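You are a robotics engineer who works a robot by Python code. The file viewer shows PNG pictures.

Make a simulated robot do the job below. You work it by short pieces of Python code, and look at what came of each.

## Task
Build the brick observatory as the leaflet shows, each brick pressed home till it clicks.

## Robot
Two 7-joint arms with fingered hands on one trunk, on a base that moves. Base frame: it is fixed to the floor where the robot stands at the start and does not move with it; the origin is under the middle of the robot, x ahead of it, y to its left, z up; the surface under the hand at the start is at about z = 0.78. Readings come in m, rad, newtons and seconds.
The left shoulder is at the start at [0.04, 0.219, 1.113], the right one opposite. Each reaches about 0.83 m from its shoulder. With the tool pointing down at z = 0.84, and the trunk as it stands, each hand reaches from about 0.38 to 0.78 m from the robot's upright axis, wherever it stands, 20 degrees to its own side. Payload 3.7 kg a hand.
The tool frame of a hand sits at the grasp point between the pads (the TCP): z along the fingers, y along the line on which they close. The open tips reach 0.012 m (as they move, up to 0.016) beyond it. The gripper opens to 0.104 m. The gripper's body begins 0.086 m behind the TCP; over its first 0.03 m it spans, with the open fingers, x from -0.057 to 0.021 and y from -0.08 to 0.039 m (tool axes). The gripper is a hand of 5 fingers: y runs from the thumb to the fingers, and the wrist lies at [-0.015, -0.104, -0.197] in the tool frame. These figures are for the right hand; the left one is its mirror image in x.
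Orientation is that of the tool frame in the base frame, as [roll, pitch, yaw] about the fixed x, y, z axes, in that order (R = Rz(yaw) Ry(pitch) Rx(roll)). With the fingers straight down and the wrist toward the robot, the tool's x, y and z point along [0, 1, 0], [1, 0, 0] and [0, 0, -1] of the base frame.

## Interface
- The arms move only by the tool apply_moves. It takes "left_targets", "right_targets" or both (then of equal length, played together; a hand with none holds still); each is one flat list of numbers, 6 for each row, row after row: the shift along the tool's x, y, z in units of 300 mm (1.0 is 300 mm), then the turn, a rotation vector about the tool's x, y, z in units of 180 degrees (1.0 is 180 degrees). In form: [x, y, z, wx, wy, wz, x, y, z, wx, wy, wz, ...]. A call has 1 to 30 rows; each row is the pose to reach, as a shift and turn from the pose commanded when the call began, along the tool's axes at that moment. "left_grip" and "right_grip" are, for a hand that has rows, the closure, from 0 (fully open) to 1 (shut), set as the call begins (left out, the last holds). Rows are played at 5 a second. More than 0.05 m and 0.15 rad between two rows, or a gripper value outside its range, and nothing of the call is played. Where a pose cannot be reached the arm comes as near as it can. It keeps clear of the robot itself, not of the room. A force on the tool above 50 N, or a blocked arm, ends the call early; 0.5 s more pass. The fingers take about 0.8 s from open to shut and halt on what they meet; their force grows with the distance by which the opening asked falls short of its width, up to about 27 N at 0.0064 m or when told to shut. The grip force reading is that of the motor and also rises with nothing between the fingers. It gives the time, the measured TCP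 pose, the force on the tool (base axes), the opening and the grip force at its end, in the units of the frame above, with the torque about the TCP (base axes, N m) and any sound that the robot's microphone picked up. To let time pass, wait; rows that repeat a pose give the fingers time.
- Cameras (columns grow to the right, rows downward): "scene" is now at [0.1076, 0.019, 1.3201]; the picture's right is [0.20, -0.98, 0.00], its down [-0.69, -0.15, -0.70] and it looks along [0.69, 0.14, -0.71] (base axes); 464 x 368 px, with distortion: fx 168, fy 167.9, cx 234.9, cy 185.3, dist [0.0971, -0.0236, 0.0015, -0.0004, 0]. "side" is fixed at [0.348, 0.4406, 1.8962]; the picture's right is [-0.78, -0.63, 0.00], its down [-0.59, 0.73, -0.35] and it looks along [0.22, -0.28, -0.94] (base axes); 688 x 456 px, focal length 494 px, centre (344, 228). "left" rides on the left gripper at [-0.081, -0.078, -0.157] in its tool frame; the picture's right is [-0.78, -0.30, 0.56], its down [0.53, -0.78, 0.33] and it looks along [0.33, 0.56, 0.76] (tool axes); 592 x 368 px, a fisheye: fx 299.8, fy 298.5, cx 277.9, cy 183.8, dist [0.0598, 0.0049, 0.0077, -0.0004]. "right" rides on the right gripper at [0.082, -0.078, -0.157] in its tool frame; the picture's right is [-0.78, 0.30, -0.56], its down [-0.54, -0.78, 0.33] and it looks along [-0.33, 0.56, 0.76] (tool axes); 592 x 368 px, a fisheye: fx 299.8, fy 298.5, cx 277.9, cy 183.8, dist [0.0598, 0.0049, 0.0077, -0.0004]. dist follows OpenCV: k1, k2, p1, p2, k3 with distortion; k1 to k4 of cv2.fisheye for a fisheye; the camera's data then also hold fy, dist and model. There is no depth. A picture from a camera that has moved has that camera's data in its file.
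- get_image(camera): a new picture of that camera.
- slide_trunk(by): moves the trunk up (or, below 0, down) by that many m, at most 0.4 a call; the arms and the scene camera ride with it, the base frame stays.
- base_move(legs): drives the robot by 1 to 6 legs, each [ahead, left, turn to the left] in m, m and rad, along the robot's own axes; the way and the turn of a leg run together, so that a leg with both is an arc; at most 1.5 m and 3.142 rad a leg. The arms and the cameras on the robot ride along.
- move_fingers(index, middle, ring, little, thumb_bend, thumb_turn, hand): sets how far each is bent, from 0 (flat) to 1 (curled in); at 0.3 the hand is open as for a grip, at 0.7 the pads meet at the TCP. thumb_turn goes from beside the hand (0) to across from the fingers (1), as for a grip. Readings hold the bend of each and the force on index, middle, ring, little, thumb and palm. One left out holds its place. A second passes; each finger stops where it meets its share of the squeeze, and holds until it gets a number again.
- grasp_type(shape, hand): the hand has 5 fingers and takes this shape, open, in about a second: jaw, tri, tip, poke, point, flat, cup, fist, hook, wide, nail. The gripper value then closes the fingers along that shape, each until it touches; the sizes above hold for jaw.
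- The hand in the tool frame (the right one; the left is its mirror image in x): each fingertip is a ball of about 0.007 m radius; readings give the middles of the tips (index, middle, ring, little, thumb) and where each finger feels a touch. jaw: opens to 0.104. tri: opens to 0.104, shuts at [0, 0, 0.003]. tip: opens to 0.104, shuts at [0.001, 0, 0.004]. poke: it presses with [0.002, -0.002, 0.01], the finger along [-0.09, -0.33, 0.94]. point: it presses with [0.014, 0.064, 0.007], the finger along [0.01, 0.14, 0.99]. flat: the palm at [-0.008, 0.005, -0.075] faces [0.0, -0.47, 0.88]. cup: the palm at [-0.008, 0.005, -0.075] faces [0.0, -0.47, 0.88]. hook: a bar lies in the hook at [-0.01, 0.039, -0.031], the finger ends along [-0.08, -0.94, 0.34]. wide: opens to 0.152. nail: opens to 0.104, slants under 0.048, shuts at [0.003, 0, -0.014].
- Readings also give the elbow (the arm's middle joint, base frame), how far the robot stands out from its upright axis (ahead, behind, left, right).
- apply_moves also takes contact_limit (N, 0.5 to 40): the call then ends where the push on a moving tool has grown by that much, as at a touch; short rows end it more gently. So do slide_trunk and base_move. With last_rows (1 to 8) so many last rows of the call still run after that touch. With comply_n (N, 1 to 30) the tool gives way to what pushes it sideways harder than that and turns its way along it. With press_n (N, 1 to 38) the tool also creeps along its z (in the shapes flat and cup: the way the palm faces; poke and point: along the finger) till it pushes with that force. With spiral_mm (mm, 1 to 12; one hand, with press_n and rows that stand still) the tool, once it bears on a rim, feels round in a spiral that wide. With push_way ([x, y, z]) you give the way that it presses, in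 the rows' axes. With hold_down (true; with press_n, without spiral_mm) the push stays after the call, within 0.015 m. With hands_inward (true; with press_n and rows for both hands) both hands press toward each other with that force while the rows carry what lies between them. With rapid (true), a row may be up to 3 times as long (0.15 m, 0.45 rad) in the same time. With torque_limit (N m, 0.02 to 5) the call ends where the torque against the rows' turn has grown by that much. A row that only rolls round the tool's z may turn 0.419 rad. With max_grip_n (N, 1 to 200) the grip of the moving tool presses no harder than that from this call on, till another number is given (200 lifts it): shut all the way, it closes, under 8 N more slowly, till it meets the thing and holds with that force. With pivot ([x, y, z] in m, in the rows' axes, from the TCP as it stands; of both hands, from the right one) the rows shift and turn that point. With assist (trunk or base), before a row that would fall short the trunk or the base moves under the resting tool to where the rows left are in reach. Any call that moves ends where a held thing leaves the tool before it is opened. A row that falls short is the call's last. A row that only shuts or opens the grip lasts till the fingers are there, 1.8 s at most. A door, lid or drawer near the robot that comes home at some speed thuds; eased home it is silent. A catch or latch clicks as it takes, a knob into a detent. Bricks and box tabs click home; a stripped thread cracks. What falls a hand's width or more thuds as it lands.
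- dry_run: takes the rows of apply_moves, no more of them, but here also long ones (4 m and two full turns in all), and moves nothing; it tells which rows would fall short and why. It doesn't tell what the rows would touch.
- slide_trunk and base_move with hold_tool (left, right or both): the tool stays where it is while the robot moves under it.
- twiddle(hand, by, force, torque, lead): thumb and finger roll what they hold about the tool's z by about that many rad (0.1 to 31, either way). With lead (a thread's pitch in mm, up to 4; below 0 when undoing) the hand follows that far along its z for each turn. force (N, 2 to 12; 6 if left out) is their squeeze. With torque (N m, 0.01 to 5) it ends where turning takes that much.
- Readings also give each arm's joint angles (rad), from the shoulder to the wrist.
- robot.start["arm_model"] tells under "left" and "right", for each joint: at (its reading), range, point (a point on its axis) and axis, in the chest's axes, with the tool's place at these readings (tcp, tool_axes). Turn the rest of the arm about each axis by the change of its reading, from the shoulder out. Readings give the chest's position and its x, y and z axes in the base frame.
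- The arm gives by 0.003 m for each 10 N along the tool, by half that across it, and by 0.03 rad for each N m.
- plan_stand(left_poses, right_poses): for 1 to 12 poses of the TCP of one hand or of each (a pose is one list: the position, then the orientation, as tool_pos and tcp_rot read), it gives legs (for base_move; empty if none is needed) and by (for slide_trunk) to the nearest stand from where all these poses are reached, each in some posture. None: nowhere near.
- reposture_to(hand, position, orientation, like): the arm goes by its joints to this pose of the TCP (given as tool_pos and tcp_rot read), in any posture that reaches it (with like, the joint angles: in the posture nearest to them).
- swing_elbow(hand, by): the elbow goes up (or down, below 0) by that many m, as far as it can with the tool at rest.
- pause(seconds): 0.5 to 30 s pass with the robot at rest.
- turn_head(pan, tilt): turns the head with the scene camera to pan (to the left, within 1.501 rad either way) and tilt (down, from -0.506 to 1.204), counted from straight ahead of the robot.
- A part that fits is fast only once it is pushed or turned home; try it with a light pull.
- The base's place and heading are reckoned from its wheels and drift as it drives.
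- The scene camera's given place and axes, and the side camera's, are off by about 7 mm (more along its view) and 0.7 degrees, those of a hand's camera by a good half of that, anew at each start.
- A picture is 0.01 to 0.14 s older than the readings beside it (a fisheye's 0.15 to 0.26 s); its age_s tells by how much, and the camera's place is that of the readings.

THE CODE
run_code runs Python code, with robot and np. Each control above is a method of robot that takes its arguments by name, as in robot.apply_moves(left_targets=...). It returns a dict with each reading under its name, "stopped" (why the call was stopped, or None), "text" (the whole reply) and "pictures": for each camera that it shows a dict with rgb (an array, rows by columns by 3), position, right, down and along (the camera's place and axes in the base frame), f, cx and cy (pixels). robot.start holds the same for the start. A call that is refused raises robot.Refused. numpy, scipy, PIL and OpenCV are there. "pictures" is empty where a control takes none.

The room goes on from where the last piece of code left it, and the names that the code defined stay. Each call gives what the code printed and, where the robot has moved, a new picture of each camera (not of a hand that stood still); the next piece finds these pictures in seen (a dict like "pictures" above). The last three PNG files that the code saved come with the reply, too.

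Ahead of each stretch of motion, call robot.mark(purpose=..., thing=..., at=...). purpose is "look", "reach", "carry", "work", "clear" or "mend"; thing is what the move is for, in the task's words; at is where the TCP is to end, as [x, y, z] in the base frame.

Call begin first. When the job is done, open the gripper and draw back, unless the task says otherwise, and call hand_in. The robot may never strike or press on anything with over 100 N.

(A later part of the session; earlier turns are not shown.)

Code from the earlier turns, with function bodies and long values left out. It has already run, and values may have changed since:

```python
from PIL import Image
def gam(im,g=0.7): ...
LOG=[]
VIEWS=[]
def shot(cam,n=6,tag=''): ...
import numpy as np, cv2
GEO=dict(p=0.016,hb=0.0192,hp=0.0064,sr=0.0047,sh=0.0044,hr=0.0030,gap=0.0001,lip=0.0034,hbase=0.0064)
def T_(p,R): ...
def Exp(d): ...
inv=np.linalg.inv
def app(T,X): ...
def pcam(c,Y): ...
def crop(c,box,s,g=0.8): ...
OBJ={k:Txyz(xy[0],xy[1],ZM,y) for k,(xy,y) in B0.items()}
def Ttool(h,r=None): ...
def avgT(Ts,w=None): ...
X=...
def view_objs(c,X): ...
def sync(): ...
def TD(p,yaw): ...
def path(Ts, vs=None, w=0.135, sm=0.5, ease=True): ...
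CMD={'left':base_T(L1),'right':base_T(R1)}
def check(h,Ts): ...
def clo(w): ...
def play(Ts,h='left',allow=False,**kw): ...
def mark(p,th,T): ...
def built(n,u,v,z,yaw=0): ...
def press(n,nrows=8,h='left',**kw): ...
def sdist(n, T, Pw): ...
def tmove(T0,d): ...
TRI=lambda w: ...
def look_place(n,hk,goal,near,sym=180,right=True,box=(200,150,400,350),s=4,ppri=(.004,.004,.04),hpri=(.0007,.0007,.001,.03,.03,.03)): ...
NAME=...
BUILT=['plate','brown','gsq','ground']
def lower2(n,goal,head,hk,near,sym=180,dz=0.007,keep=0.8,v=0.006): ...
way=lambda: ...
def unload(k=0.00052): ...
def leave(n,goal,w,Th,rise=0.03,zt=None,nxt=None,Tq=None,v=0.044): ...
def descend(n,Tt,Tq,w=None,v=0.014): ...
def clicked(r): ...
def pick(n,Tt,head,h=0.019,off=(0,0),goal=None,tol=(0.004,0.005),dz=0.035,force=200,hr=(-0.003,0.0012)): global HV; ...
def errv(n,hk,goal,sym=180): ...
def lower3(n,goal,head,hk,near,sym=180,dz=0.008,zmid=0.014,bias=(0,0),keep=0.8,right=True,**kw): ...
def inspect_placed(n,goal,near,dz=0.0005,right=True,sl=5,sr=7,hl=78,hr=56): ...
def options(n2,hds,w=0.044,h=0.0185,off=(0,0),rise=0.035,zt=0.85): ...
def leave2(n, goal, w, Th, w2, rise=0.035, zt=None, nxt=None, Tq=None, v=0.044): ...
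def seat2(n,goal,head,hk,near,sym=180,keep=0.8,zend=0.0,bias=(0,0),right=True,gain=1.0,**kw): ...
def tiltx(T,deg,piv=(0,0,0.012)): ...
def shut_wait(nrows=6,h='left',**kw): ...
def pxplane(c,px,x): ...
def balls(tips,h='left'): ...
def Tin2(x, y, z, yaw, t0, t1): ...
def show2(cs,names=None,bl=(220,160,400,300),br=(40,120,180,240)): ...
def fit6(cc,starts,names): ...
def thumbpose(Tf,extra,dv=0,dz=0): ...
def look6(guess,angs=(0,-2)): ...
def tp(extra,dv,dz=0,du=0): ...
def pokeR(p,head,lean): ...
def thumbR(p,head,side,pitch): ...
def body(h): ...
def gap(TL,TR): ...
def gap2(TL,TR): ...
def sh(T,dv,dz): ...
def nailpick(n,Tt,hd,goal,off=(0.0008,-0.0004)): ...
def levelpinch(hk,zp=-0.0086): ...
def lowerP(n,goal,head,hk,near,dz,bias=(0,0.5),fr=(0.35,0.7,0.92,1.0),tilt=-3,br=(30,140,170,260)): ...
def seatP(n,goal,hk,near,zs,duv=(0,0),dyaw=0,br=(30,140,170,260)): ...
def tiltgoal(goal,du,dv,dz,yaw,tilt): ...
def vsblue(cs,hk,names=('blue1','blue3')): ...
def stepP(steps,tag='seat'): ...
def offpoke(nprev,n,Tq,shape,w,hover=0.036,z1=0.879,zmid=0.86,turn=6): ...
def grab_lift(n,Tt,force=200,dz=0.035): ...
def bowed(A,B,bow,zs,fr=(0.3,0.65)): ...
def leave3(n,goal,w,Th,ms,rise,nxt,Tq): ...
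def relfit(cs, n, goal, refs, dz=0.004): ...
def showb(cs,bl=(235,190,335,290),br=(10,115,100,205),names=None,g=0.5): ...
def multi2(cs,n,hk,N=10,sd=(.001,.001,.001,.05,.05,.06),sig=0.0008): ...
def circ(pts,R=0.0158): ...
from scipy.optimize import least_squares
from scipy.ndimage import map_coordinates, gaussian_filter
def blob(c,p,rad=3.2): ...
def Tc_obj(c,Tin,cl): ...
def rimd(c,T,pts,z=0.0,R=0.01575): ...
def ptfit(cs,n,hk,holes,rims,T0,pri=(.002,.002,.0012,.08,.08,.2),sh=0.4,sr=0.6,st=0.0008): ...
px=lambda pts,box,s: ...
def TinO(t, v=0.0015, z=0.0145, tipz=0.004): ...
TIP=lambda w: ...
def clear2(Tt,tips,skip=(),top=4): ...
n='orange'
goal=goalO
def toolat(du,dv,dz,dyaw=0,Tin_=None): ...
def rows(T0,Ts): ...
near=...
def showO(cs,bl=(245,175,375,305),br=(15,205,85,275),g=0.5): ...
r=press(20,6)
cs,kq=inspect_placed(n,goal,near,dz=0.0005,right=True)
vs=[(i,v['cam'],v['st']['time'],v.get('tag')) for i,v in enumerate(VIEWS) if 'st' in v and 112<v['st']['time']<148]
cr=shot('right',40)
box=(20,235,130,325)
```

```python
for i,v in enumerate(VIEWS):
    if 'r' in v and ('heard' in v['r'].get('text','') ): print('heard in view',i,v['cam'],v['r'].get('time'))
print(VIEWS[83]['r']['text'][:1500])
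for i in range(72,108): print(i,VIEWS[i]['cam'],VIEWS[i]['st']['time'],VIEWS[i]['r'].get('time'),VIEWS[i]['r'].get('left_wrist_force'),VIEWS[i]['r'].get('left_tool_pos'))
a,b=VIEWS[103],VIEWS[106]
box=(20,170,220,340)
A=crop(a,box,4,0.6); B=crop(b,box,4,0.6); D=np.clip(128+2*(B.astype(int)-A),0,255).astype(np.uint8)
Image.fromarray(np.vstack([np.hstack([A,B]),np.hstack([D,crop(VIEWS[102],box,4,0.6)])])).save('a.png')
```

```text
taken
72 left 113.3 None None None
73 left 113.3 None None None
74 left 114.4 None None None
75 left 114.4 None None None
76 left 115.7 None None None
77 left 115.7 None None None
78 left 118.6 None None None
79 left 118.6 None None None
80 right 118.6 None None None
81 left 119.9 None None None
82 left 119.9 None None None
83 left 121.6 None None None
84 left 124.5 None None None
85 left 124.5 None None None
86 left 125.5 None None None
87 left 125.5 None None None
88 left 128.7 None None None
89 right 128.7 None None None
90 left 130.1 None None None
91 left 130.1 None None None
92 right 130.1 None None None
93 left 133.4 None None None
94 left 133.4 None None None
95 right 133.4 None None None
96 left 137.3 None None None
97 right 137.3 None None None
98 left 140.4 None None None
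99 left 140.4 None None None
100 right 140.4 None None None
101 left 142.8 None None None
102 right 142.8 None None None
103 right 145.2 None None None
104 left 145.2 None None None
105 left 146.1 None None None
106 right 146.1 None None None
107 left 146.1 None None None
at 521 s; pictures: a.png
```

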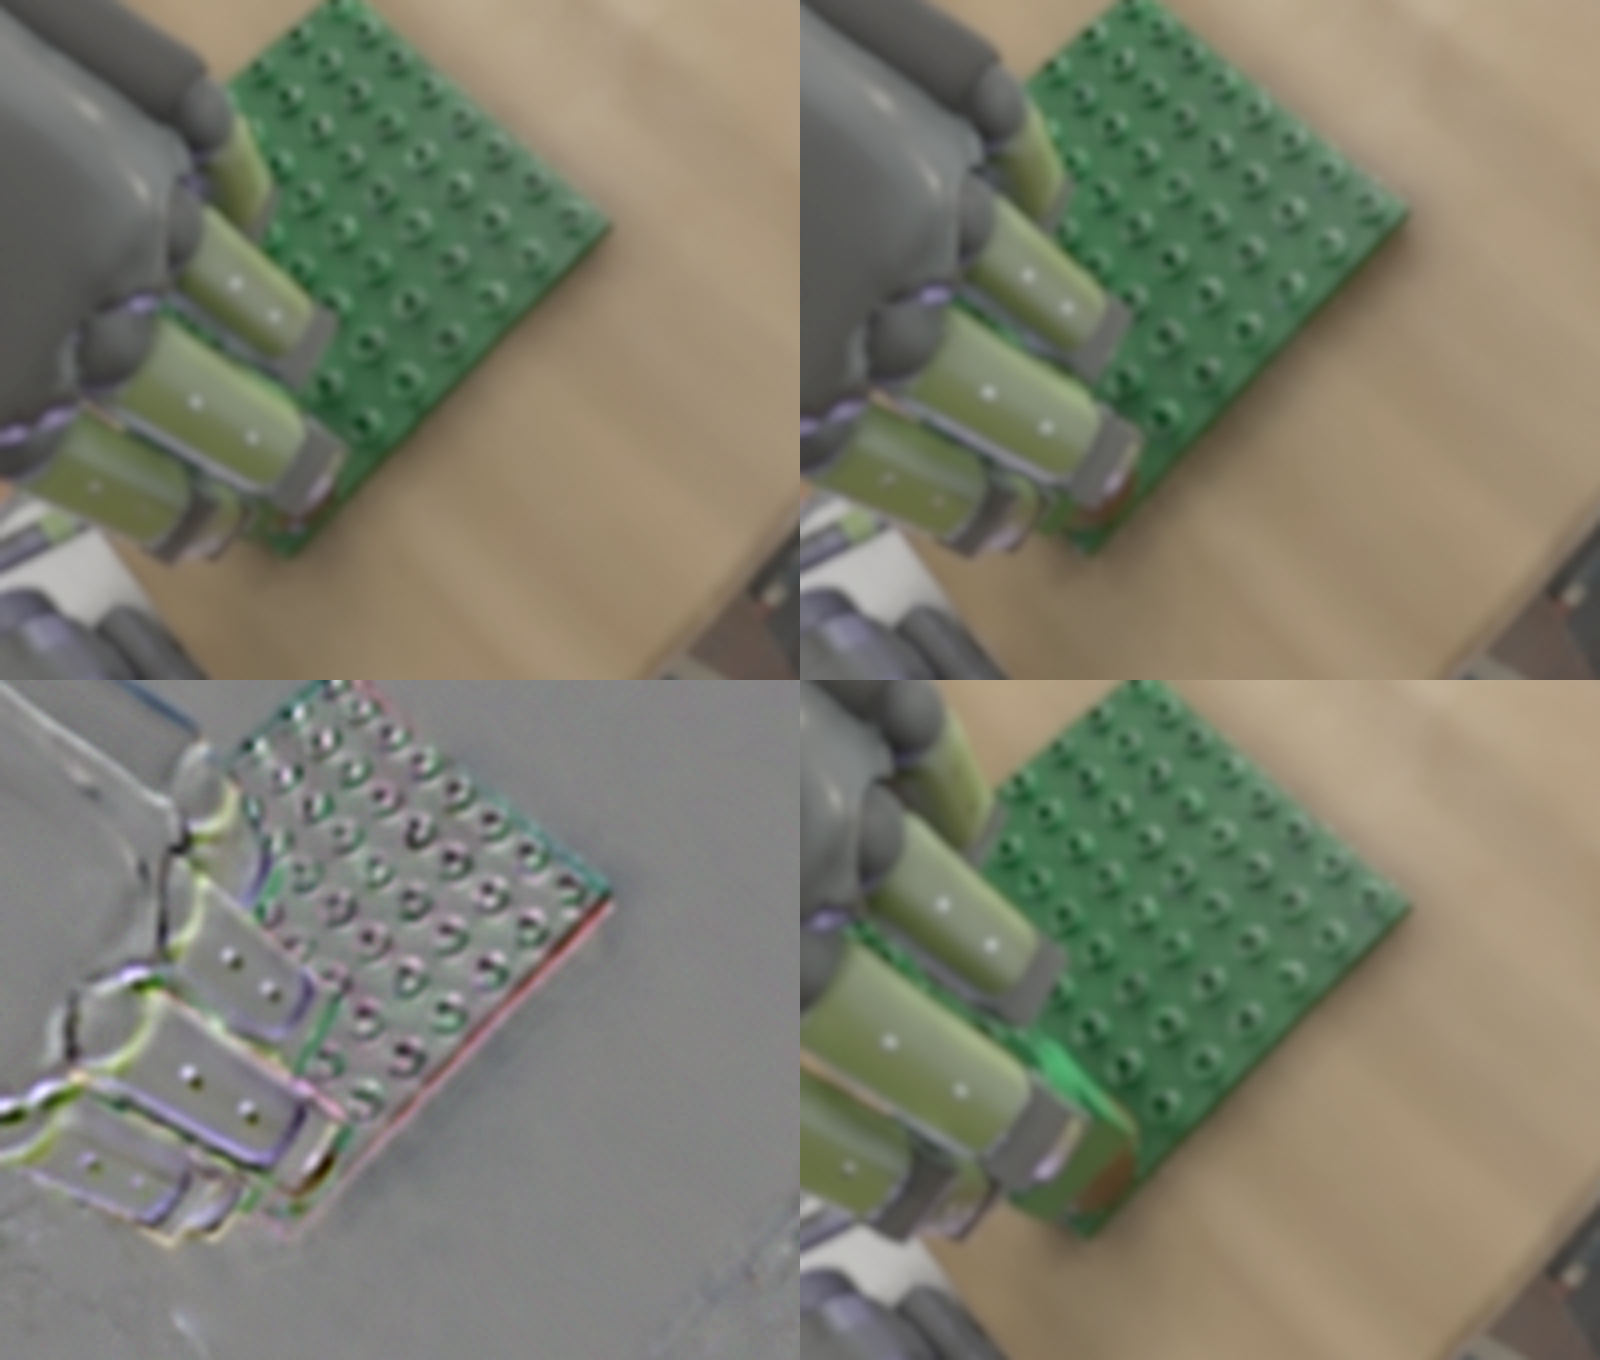

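```python
a,b=VIEWS[104],VIEWS[107]
box=(220,150,420,350)
A=crop(a,box,4,0.55); B=crop(b,box,4,0.55); D=np.clip(128+2*(B.astype(int)-A),0,255).astype(np.uint8)
Image.fromarray(np.vstack([np.hstack([A,B]),np.hstack([D,crop(VIEWS[98],box,4,0.55)])])).save('a.png')
print([ (i,[l for l in d['text'].split('\n') if 'heard' in l]) for i,(t_,d) in enumerate(LOG[:43]) if 'heard' in d['text']])
for i in range(35,43): d=LOG[i][1]; print(i,LOG[i][0],d['time'],d['left_tool_pos'],d['left_shape'],d['left_wrist_force'],d['left_finger forces'])
print(LOG[86][1]['text'])
```

```text
[(40, ['heard: click'])]
35 fingers 52.9 [0.3332, -0.2254, 0.798] fingers [0.5, 0.6, -1.2] [0.0, 0.0, 0.0, 0.0, 0.2, 0.0]
36 rise 54.7 [0.3471, -0.2237, 0.8401] fingers [0.2, -0.1, 0.7] [0.0, 0.1, 0.1, 0.0, 0.1, 0.0]
37  56.3 [0.3471, -0.2236, 0.8401] poke [-0.5, 1.3, 0.2] [0.0, 0.0, 0.0, 0.0, 0.0, 0.1]
38 to press 57.4 [0.3547, -0.2158, 0.8258] poke [-0.5, 0.1, -0.4] [0.0, 0.1, 0.0, 0.0, 0.1, 0.0]
39 press 59.1 [0.353, -0.2191, 0.8155] poke [1.0, -0.5, 14.9] [15.3, 0.0, 0.0, 0.0, 0.0, 0.0]
40 press 60.8 [0.3534, -0.2236, 0.8181] poke [1.0, -0.3, 7.3] [6.5, 0.0, 0.0, 0.1, 0.0, 0.1]
41 rise 62.2 [0.37, -0.2024, 0.866] poke [0.3, 0.2, 0.3] [0.1, 0.0, 0.0, 0.0, 0.1, 0.0]
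42  63.1 [0.3696, -0.2024, 0.866] tri [1.1, -0.3, -0.3] [0.0, 0.0, 0.0, 0.0, 0.0, 0.0]
time: 136.2
left_tool_pos: [0.3476, -0.2379, 0.8517]
left_tcp_rot: [2.851, 0.033, -0.253]
left_wrist_force: [1.3, 2.5, 23.3]
left_mean force: [0.68, 1.46, 17.45]
left_torque: [-0.06, 0.17, 0.01]
left_grip_width: 0.0001
left_grip_force: 0.0
left_shape: poke
left_bend: [0.71, 0.93, 0.95, 0.96, 1.0, 1.0]
left_finger forces: [23.6, 0.1, 0.0, 0.1, 0.0, 0.0]
left_fingertips: [[-0.0018, -0.0012, 0.0036], [0.0092, -0.0042, -0.0469], [0.025, -0.0069, -0.0553], [0.037, -0.0077, -0.062], [-0.006, -0.003, -0.0406]]
left_touch: [[-0.0057, 0.0031, 0.0101], -, -, -, -]
left_joint angles: [0.702, 0.113, -1.042, 1.936, 0.993, -1.19, -0.199]
left_elbow: [0.4006, 0.1664, 0.8749]
right_tool_pos: [0.4273, -0.3938, 0.9161]
right_tcp_rot: [3.135, -0.471, 1.643]
right_wrist_force: [-0.7, -1.2, -1.1]
right_mean force: [0.15, 0.23, 0.03]
right_torque: [-0.03, 0.0, -0.01]
right_grip_width: 0.1038
right_grip_force: 0.0
right_shape: jaw
right_bend: [0.3, 0.3, 0.3, 0.3, 0.3, 0.97]
right_finger forces: [0.0, 0.0, 0.0, 0.1, 0.0, 0.0]
right_fingertips: [[0.0067, 0.0585, 0.0032], [-0.0112, 0.0591, 0.0036], [-0.0281, 0.0593, 0.0001], [-0.0432, 0.0575, -0.0191], [-0.0001, -0.0599, 0.0022]]
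right_joint angles: [0.356, 1.471, -0.377, 1.955, -1.274, 0.89, -3.011]
right_elbow: [0.0394, -0.5367, 1.0838]
left joints allow a turn about the tool's z of: [3.142, -1.047]
trunk travel left (down, up): [-0.349, 0.122]
robot x, y, heading: [0.0975, -0.0002, -0.239]
stands out: [0.498, 0.375, 0.308, 0.601]
chest position: [0.0954, -0.0025, 1.1116]
chest axes: [[0.9711, -0.2388, 0.0005], [0.2388, 0.9711, 0.0008], [-0.0007, -0.0006, 1.0]]
head pan, tilt: [0.206, 0.787]
at 521 s; pictures: a.png
```

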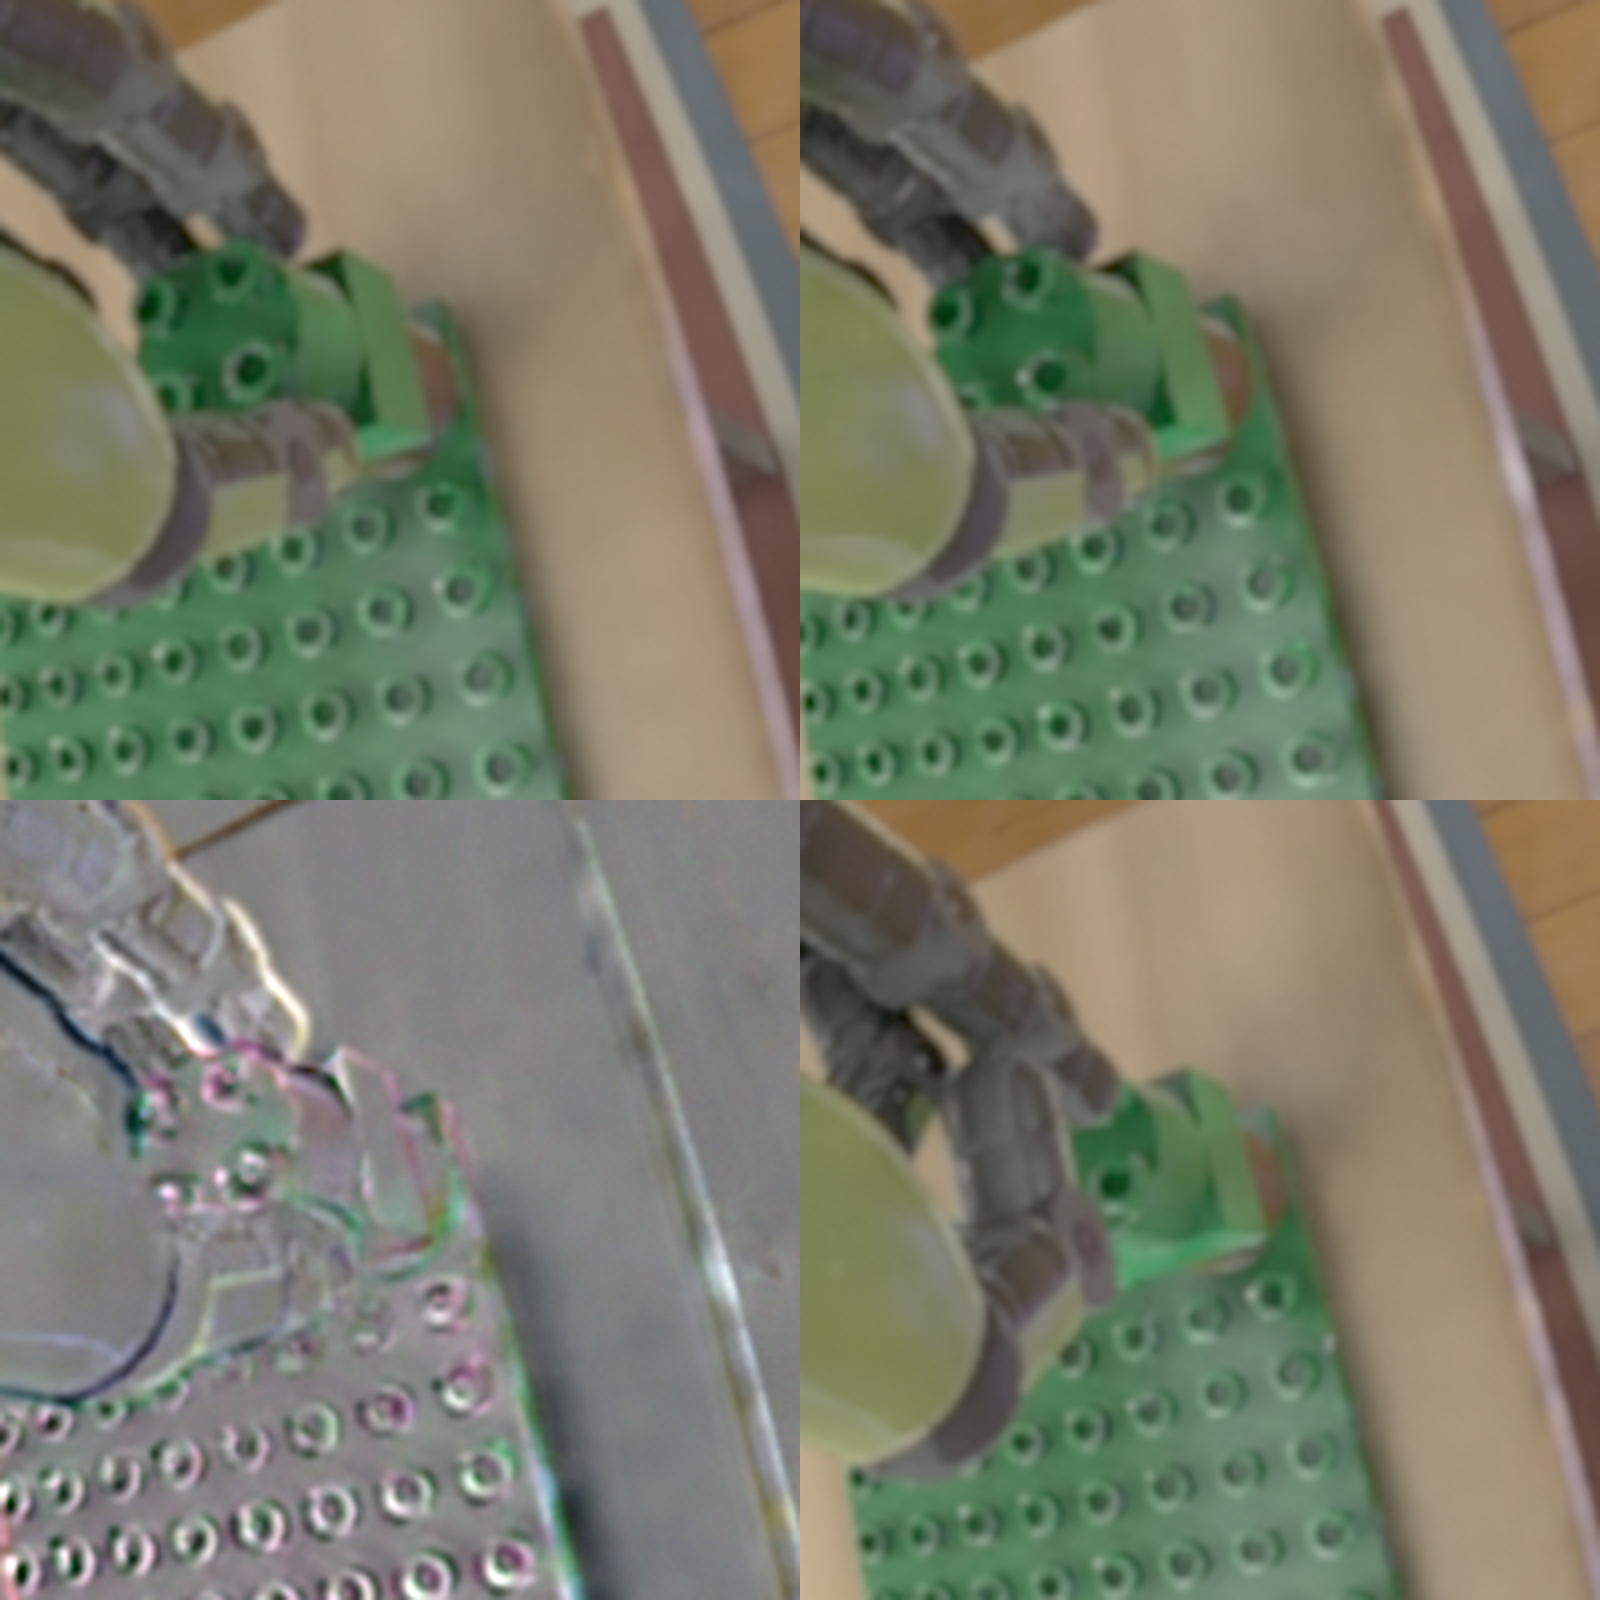

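```python
def studlist():
    L=[]
    for u in range(8):
        for v in range(8):
            if (u>=6 and v>=2) or (v<2 and u<6 and not(2<=u<4)): L.append(('plate',u+.5,v+.5,0))
    for u in range(6):
        for v in range(2,8):
            if u in(0,5) or v in(2,7): L.append(('blue',u+.5,v+.5,44.8))
    for u in (2,3):
        for v in (3,6): L.append(('red',u+.5,v+.5,83.2))
    for u in (6,7):
        for v in (0,1): L.append(('ground',u+.5,v+.5,57.6))
    return L
SL=studlist(); SP=np.array([[(u-4)*0.016,(v-4)*0.016,GEO['hbase']+z*1e-3+0.0045] for _,u,v,z in SL])
def visible(c,Tcp,p):
    # ray from the stud's top to the camera against the built bricks
    o=inv(Tcp)[:3,3]; d=(o-p)/np.linalg.norm(o-p); Q=p+np.outer(np.linspace(0.004,0.12,60),d); Qw=app(OBJ['plate'],Q)
    return min(sdist(m,OBJ[m],Qw).min() for m in BUILT if m in c['objs'] and c['objs'][m][0]!='o' or m=='plate')>0.0022
def holes(c,show=None):
    Tcp=dict(view_objs(c,X))['plate']; out=[]
    for k,p in enumerate(SP):
        q=app(Tcp,p); uv=pcam(c,q); x,y=int(round(uv[0])),int(round(uv[1]))
        if not(6<x<585 and 6<y<361) or c['mask'][y-3:y+4,x-3:x+4].any() or not visible(c,Tcp,p): continue
        rad=0.0036*c['f']/np.linalg.norm(q)*0.8
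        g=gaussian_filter(c['f32'][y-12:y+13,x-12:x+13].astype(float).sum(2),0.5) if x>=12 and y>=12 else None
        if g is None or g.shape!=(25,25): continue
        pp=uv-[x-12,y-12]
        for _ in range(10):
            yy,xx=np.mgrid[-rad:rad+.01:.25,-rad:rad+.01:.25]; m=xx**2+yy**2<=rad**2
            v=map_coordinates(g,[pp[1]+yy[m],pp[0]+xx[m]],order=3,mode='nearest'); w=np.maximum(v.min()+0.5*(np.percentile(v,85)-v.min())-v,0); pp=pp+np.array([w@xx[m],w@yy[m]])/w.sum()
        pp=pp+[x-12,y-12]
        if np.linalg.norm(pp-uv)<1.8: out.append((k,pp))
    return Tcp,out
cand=[(i,v) for i,v in enumerate(VIEWS) if 'id' in v and 'objs' in v and v['st']['time']>=471 and 'blue3' in v['objs'] and 'mask' in v and v.get('obs') and 'ground' in v['obs']]
HO={}
for i,v in cand:
    Tcp,o=holes(v); HO[i]=(Tcp,o); cnt={}
    for k,_ in o: cnt[SL[k][0]]=cnt.get(SL[k][0],0)+1
    print(i,v['cam'],v['st']['time'],cnt,(inv(Tcp)[:3,3]*1e3).round())
```

```text
443 left 472.0 {'plate': 13, 'blue': 10, 'red': 1, 'ground': 4} [ 71. -64. 271.]
444 right 472.0 {'plate': 14, 'blue': 12, 'red': 1, 'ground': 4} [205.   3. 310.]
446 left 473.0 {'plate': 14, 'blue': 10, 'red': 1, 'ground': 4} [ 76. -67. 258.]
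447 right 473.0 {'plate': 13, 'blue': 12, 'red': 1, 'ground': 4} [205.   4. 310.]
449 left 474.2 {'plate': 12, 'blue': 10, 'ground': 4} [ 82. -64. 249.]
450 right 474.2 {'plate': 13, 'blue': 12, 'ground': 4} [206.  10. 310.]
452 left 475.5 {'plate': 13, 'blue': 11, 'ground': 4} [ 82. -65. 246.]
453 right 475.5 {'plate': 12, 'blue': 12, 'ground': 4} [205.   9. 310.]
455 left 478.3 {'plate': 13, 'blue': 10, 'ground': 4} [ 81. -64. 253.]
456 right 478.3 {'plate': 12, 'blue': 12, 'ground': 4} [205.  11. 310.]
458 left 481.4 {} [ 76. -70. 251.]
459 right 481.4 {'plate': 15, 'blue': 12, 'ground': 4} [204.  -4. 310.]
469 left 492.5 {'plate': 15, 'blue': 9, 'red': 3, 'ground': 4} [ 46. -59. 303.]
470 right 492.5 {'plate': 13, 'blue': 12, 'red': 4, 'ground': 4} [202. -15. 310.]
472 left 493.5 {'plate': 15, 'blue': 9, 'red': 2, 'ground': 4} [ 53. -62. 288.]
473 right 493.5 {'plate': 14, 'blue': 12, 'red': 3, 'ground': 4} [202. -16. 310.]
475 left 494.7 {'plate': 12, 'blue': 9, 'red': 2, 'ground': 4} [ 52. -59. 285.]
476 right 494.7 {'plate': 15, 'blue': 11, 'red': 3, 'ground': 4} [202. -15. 310.]
478 left 496.4 {'plate': 10, 'blue': 9, 'red': 1, 'ground': 4} [ 55. -63. 271.]
479 right 496.4 {'plate': 14, 'blue': 12, 'red': 1, 'ground': 4} [203. -16. 310.]
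486 right 510.7 {'plate': 13, 'blue': 12, 'red': 4, 'ground': 4} [205.  -7. 310.]
488 left 516.6 {'plate': 5} [ -80. -198.  141.]
489 right 516.6 {'plate': 11, 'blue': 12, 'red': 3, 'ground': 3} [205.  -7. 311.]
491 left 517.5 {'plate': 4} [ -91. -187.  134.]
492 right 517.5 {'plate': 9, 'blue': 10, 'red': 3, 'ground': 2} [204.  -7. 310.]
494 left 518.3 {'plate': 5} [ -88. -184.  131.]
495 right 518.3 {'plate': 8, 'blue': 9, 'red': 4, 'ground': 2} [204.  -7. 310.]
497 left 519.8 {'plate': 5} [ -86. -184.  128.]
498 right 519.8 {'plate': 11, 'blue': 8, 'red': 4, 'ground': 2} [205.  -7. 310.]
501 right 521.3 {'plate': 11, 'blue': 9, 'red': 4, 'ground': 2} [204.  -8. 310.]
at 521 s; pictures: none, as the robot has not moved
```

```python
use=[i for i in HO if sum(SL[k][0]=='ground' for k,_ in HO[i][1])==4]
GC=np.array([3*0.016,-3*0.016,GEO['hbase']+0.0576+0.0045])
def bundle(use,free='ground',tilt=True,centre=GC):
    def res(x,ret=False):
        g=x[:6].copy(); 
        if not tilt: g[3:5]=0
        G=T_(centre,np.eye(3))@Exp(g)@T_(-centre,np.eye(3)); out=[x[3:5]*(0.01 if tilt else 100),x[6:8]/0.01,x[8:9]/0.003]; info=[]
        for j,i in enumerate(use):
            c=VIEWS[i]; Tcp,o=HO[i]; T=Tcp@Exp(x[9+6*j:15+6*j]); s=1+x[6+(c['cam']=='right')]; ctr=np.array([c['cx'],c['cy']])
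            for k,pp in o:
                p=SP[k]+[0,0,x[8]]; p=app(G,p) if (SL[k][0]==free) else p
                e=((pcam(c,app(T,p))-ctr)*s+ctr-pp); out.append(e/0.25); info.append((c['cam'],SL[k][0],e))
        return info if ret else np.concatenate(out)
    s=least_squares(res,np.zeros(9+6*len(use)),x_scale=np.r_[[.001]*3,[.02]*3,.01,.01,.001,([.001]*3+[.005]*3)*len(use)],loss='soft_l1',max_nfev=12)
    sd=np.sqrt(np.diag(np.linalg.pinv(s.jac.T@s.jac)))
    print(free,'d mm',(s.x[:3]*1e3).round(2),'rot deg',np.degrees(s.x[3:6]).round(2),'sd',(sd[:3]*1e3).round(2),np.degrees(sd[3:6]).round(2),'f',s.x[6:8].round(4),'hole z',round(s.x[8]*1e3,2))
    info=res(s.x,True)
    for cam in('left','right'):
        for m in('plate','blue','red','ground'):
            E=np.array([e for a,b,e in info if a==cam and b==m])
            if len(E): print('  ',cam,m,len(E),E.mean(0).round(2),E.std(0).round(2))
    return s
sub_=[443,446,455,469,472,475,444,456,459,470,486]
s=bundle(sub_); s=bundle(sub_,tilt=False)
```

```text
ground d mm [-0.23 -0.27 -1.07] rot deg [ 0.22  0.62 -0.18] sd [0.11 0.07 0.24] [0.76 0.73 0.19] f [ 0.0095 -0.0112] hole z -0.0
   left plate 82 [ 0.   -0.06] [0.47 0.53]
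   left blue 57 [ 0.14 -0.03] [0.45 0.37]
   left red 9 [-0.21  0.26] [0.25 0.3 ]
   left ground 24 [0.03 0.01] [0.18 0.16]
   right plate 67 [ 0.   -0.04] [0.4  0.41]
   right blue 60 [0.03 0.01] [0.27 0.32]
   right red 9 [-0.05 -0.12] [0.12 0.24]
   right ground 20 [ 0.02 -0.02] [0.12 0.15]
ground d mm [-0.24 -0.26 -1.02] rot deg [-0.    0.   -0.16] sd [0.11 0.07 0.23] [0.57 0.57 0.17] f [ 0.009  -0.0133] hole z 0.0
   left plate 82 [ 0.   -0.06] [0.47 0.53]
   left blue 57 [ 0.14 -0.03] [0.45 0.37]
   left red 9 [-0.21  0.27] [0.25 0.3 ]
   left ground 24 [0.03 0.  ] [0.19 0.16]
   right plate 67 [-0.   -0.04] [0.4  0.41]
   right blue 60 [0.03 0.02] [0.27 0.31]
   right red 9 [-0.05 -0.13] [0.12 0.24]
   right ground 20 [ 0.01 -0.02] [0.11 0.16]
at 521 s; pictures: none, as the robot has not moved
```

```python
built(n,*goal)
if n not in BUILT: BUILT.append(n)
sync()
T0=Ttool('left'); Rp=OBJ['plate'][:3,:3]
def sh_(T,du,dv,dz): T=T.copy(); T[:3,3]+=Rp@np.array([du,dv,dz])*1e-3; return T
T1=sh_(T0,-2,-7,16); T2=sh_(T0,-8,-16,48); T3=avgT([T0,TD([0,0,0],-75)],[0.45,0.55]); T3[:3,3]=T0[:3,3]+[0.01,0.075,0.115]
T4=TD(T0[:3,3]+[0.03,0.16,0.135],-65)
P1=path([T0,T1,T2],[0.012,0.025],sm=0.35); P2=path([T2,T3,T4],[0.044,0.044],sm=0.5)
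CMD['left']=T0; t=check('left',P1+P2); print(len(P1),len(P2),t)
print([clear2(T,TIP(0.042),skip=(n,'plate'),top=1)[0][:2] for T in [T0]+P1]); print([clear2(T,TIP(0.1),top=1)[0][:2] for T in [T2]+P2])
if t.startswith('every'):
    mark('clear',NAME[n],T4)
    r=unload(); T0=Ttool('left'); CMD['left']=T0
    r=play([T0,T0]+P1,grip=clo(0.042),tag='leave',allow=True)
    cl=shot('left',12)
    if r['stopped'] is None and np.linalg.norm(r['left_wrist_force'])<2.5:
        r=play(P2,grip=0.0,tag='away',allow=True)
    Image.fromarray(crop(cl,(220,90,460,340),4,0.5)).save('a.png')
```

```text
5 8 left hand would fall short: row 11, 12, 13 (row 11: joint 4 at its end (1 is at the shoulder); short by 0.011 m and 0.052 rad; the last pose is in reach with the trunk moved by -0.1 m; with assist the robot looks for a place from which the rows are in reach)
[(2.9, 'gsq'), (5.0, 'gsq'), (8.9, 'gsq'), (16.0, 'ground'), (21.2, 'ground'), (24.0, 'ground')]
[(-1.0, 'ground'), (9.6, 'ground'), (31.0, 'red2'), (35.7, 'red1'), (42.6, 'yellow'), (56.9, 'red1'), (76.7, 'red1'), (91.8, 'red1'), (99.8, 'red1')]
at 521 s; pictures: scene, side
```

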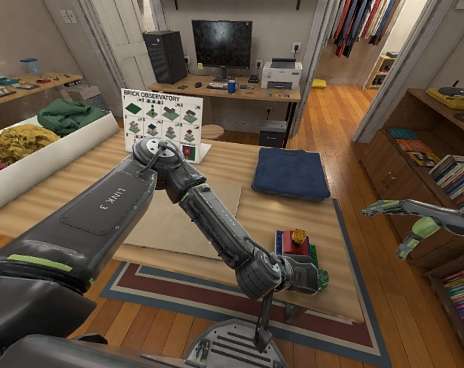

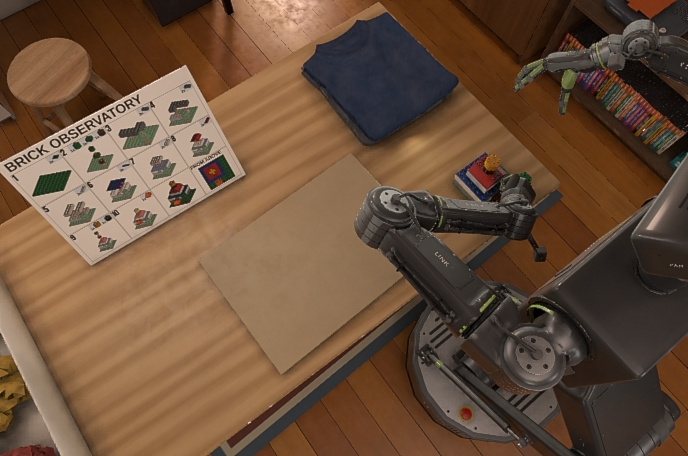

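```python
T0=Ttool('left'); T1=sh_(T0,-2.5,-7,16); T2=sh_(T0,-20,-17,52)
T3=avgT([T0,TD([0,0,0],-85)],[0.5,0.5]); T3[:3,3]=T0[:3,3]+[0.012,0.105,0.085]
T4=TD([0.45,0.03,0.89],-75)
P1=path([T0,T1,T2],[0.012,0.027],sm=0.35); P2=path([T2,T3,T4],[0.044,0.044],sm=0.5)
CMD['left']=T0; t=check('left',P1+P2); print(len(P1),len(P2),t)
c1=[clear2(T,TIP(0.041),skip=(n,'plate'),top=1)[0][:2] for T in [T0]+P1]; c2=[clear2(T,TIP(0.1),top=1)[0][:2] for T in [T2]+P2]; print(c1,c2)
if t.startswith('every') and min(c2)[0]>5:
    mark('clear',NAME[n],T4)
    r=unload(); T0=Ttool('left'); CMD['left']=T0
    r=play([T0,T0]+P1,grip=clo(0.041),tag='leave',allow=True)
    cl=shot('left',12)
    if r['stopped'] is None and np.linalg.norm(r['left_wrist_force'])<2.5:
        r=play(P2,grip=0.0,tag='away',allow=True)
    Image.fromarray(crop(cl,(220,90,460,340),4,0.5)).save('a.png')
```

```text
5 7 every row is in reach
[(3.2, 'gsq'), (5.5, 'gsq'), (10.4, 'gsq'), (19.9, 'blue3'), (26.1, 'blue3'), (30.9, 'blue3')] [(9.8, 'ground'), (26.9, 'ground'), (33.9, 'red1'), (33.4, 'red1'), (59.5, 'red1'), (93.8, 'blue3'), (115.5, 'blue2'), (126.9, 'blue2')]
t 521.9 stop None p [ 0.364  -0.175   0.8039] head -102.2 tilt 26.4 F [-0.3, -2.3, 1.8] M [-0.09, 0.0, -0.04] w 0.0247 gf 27.1 ff [26.4, 0.1, 0.0, 0.0, 25.2, 0.0]
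   > left_touch: [[-0.0002, 0.0162, 0.0029], -, -, -, [0.0006, -0.0166, 0.0022]]
   > left joints allow a turn about the tool's z of: [0.698, -1.047]
t 524.3 stop None p [ 0.3483 -0.1522  0.8559] head -102.1 tilt 26.9 F [0.1, -0.6, 0.2] M [0.02, 0.02, 0.03] w 0.0439 gf 0.0 ff [0.0, 0.0, 0.1, 0.1, 0.0, 0.0]
   > left joints allow a turn about the tool's z of: [0.698, -0.698]
t 526.1 stop None p [0.4508 0.0304 0.8907] head -75.1 tilt 0.2 F [-0.1, 0.7, 0.8] M [0.0, -0.01, 0.03] w 0.094 gf 0.0 ff [0.0, 0.0, 0.1, 0.0, 0.1, 0.0]
   > left joints allow a turn about the tool's z of: [3.665, -0.349]
at 526 s; pictures: scene, left, side, a.png
```

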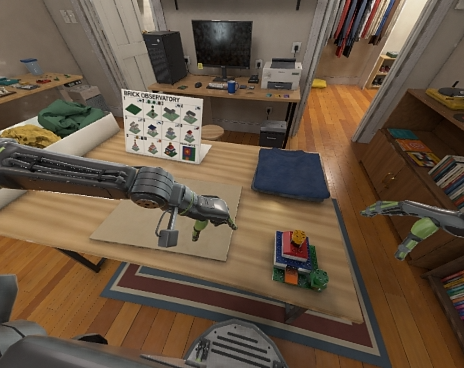

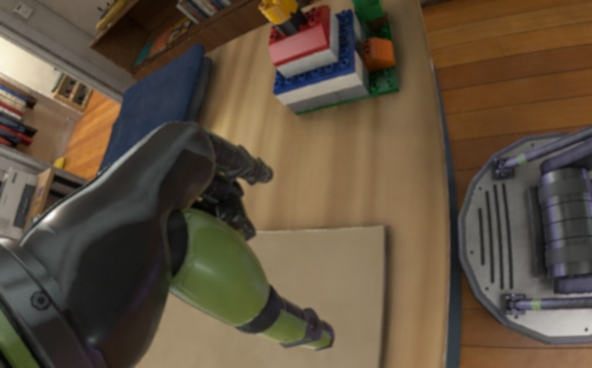

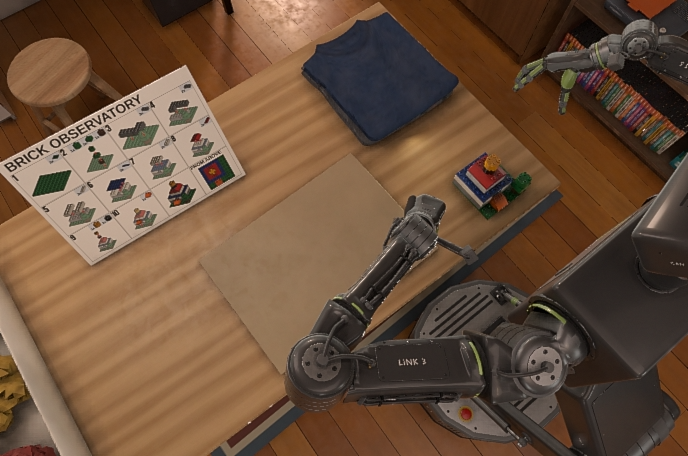

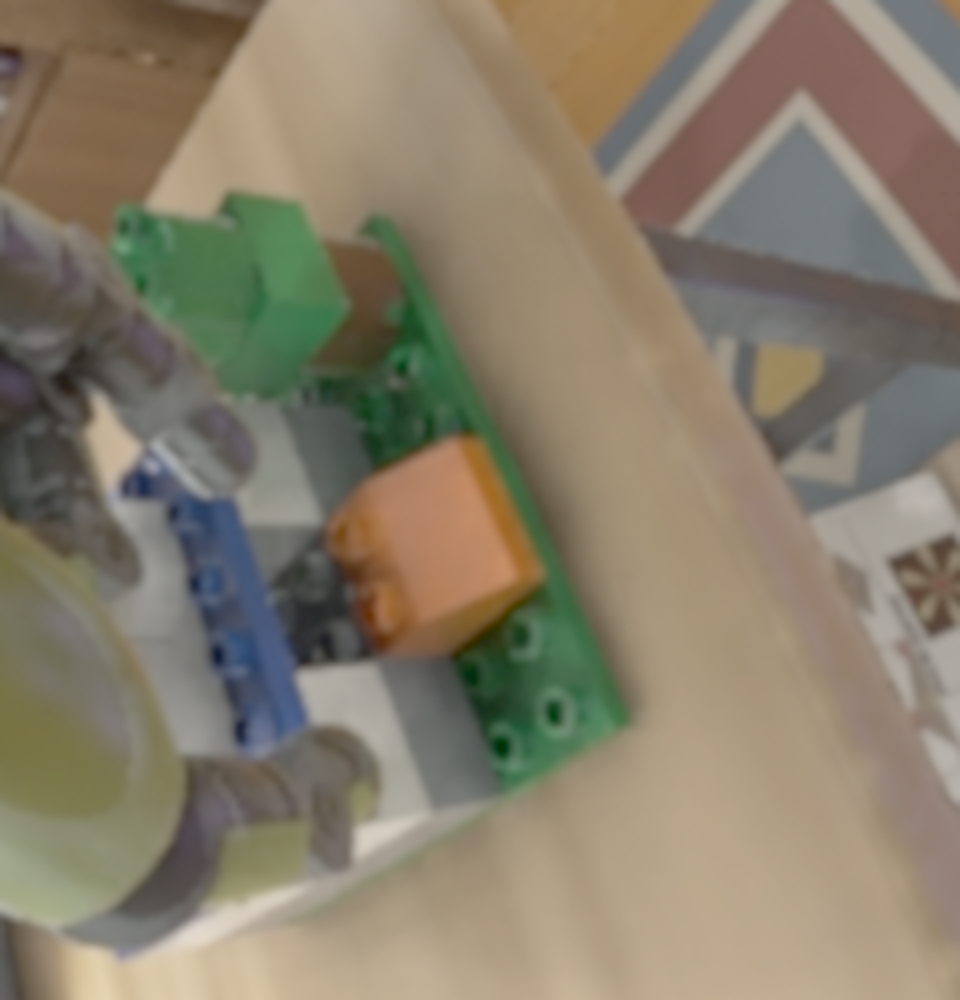

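```python
cl=shot('left',20); cr=shot('right',20); csd=shot('side',20); csc=shot('scene',20)
A=crop(cl,(240,0,420,130),5,0.6); B=crop(cr,(10,110,210,320),4,0.6); C=crop(csd,(440,140,550,230),8,0.7); D=crop(csc,(260,220,340,300),10,0.7)
def padto(im,h,w): o=np.zeros((h,w,3),np.uint8); o[:im.shape[0],:im.shape[1]]=im[:h,:w]; return o
Image.fromarray(np.vstack([np.hstack([padto(A,840,900),padto(B,840,800)]),np.hstack([padto(C,800,900),padto(D,800,800)])])).save('a.png')
s0=robot.start['pictures']['side']['rgb']
Image.fromarray(np.hstack([s0,csd['rgb']])).save('b.png')
# best stored look at the leaflet
import glob; print(glob.glob('*.png'))
L=cv2.resize(gam(csd['rgb'][55:275,0:255],0.9),None,fx=6,fy=6,interpolation=cv2.INTER_CUBIC); Image.fromarray(L).save('c.png')
```

```text
['a.png', 'c.png', 'b.png']
at 541 s; pictures: a.png, b.png, c.png
```

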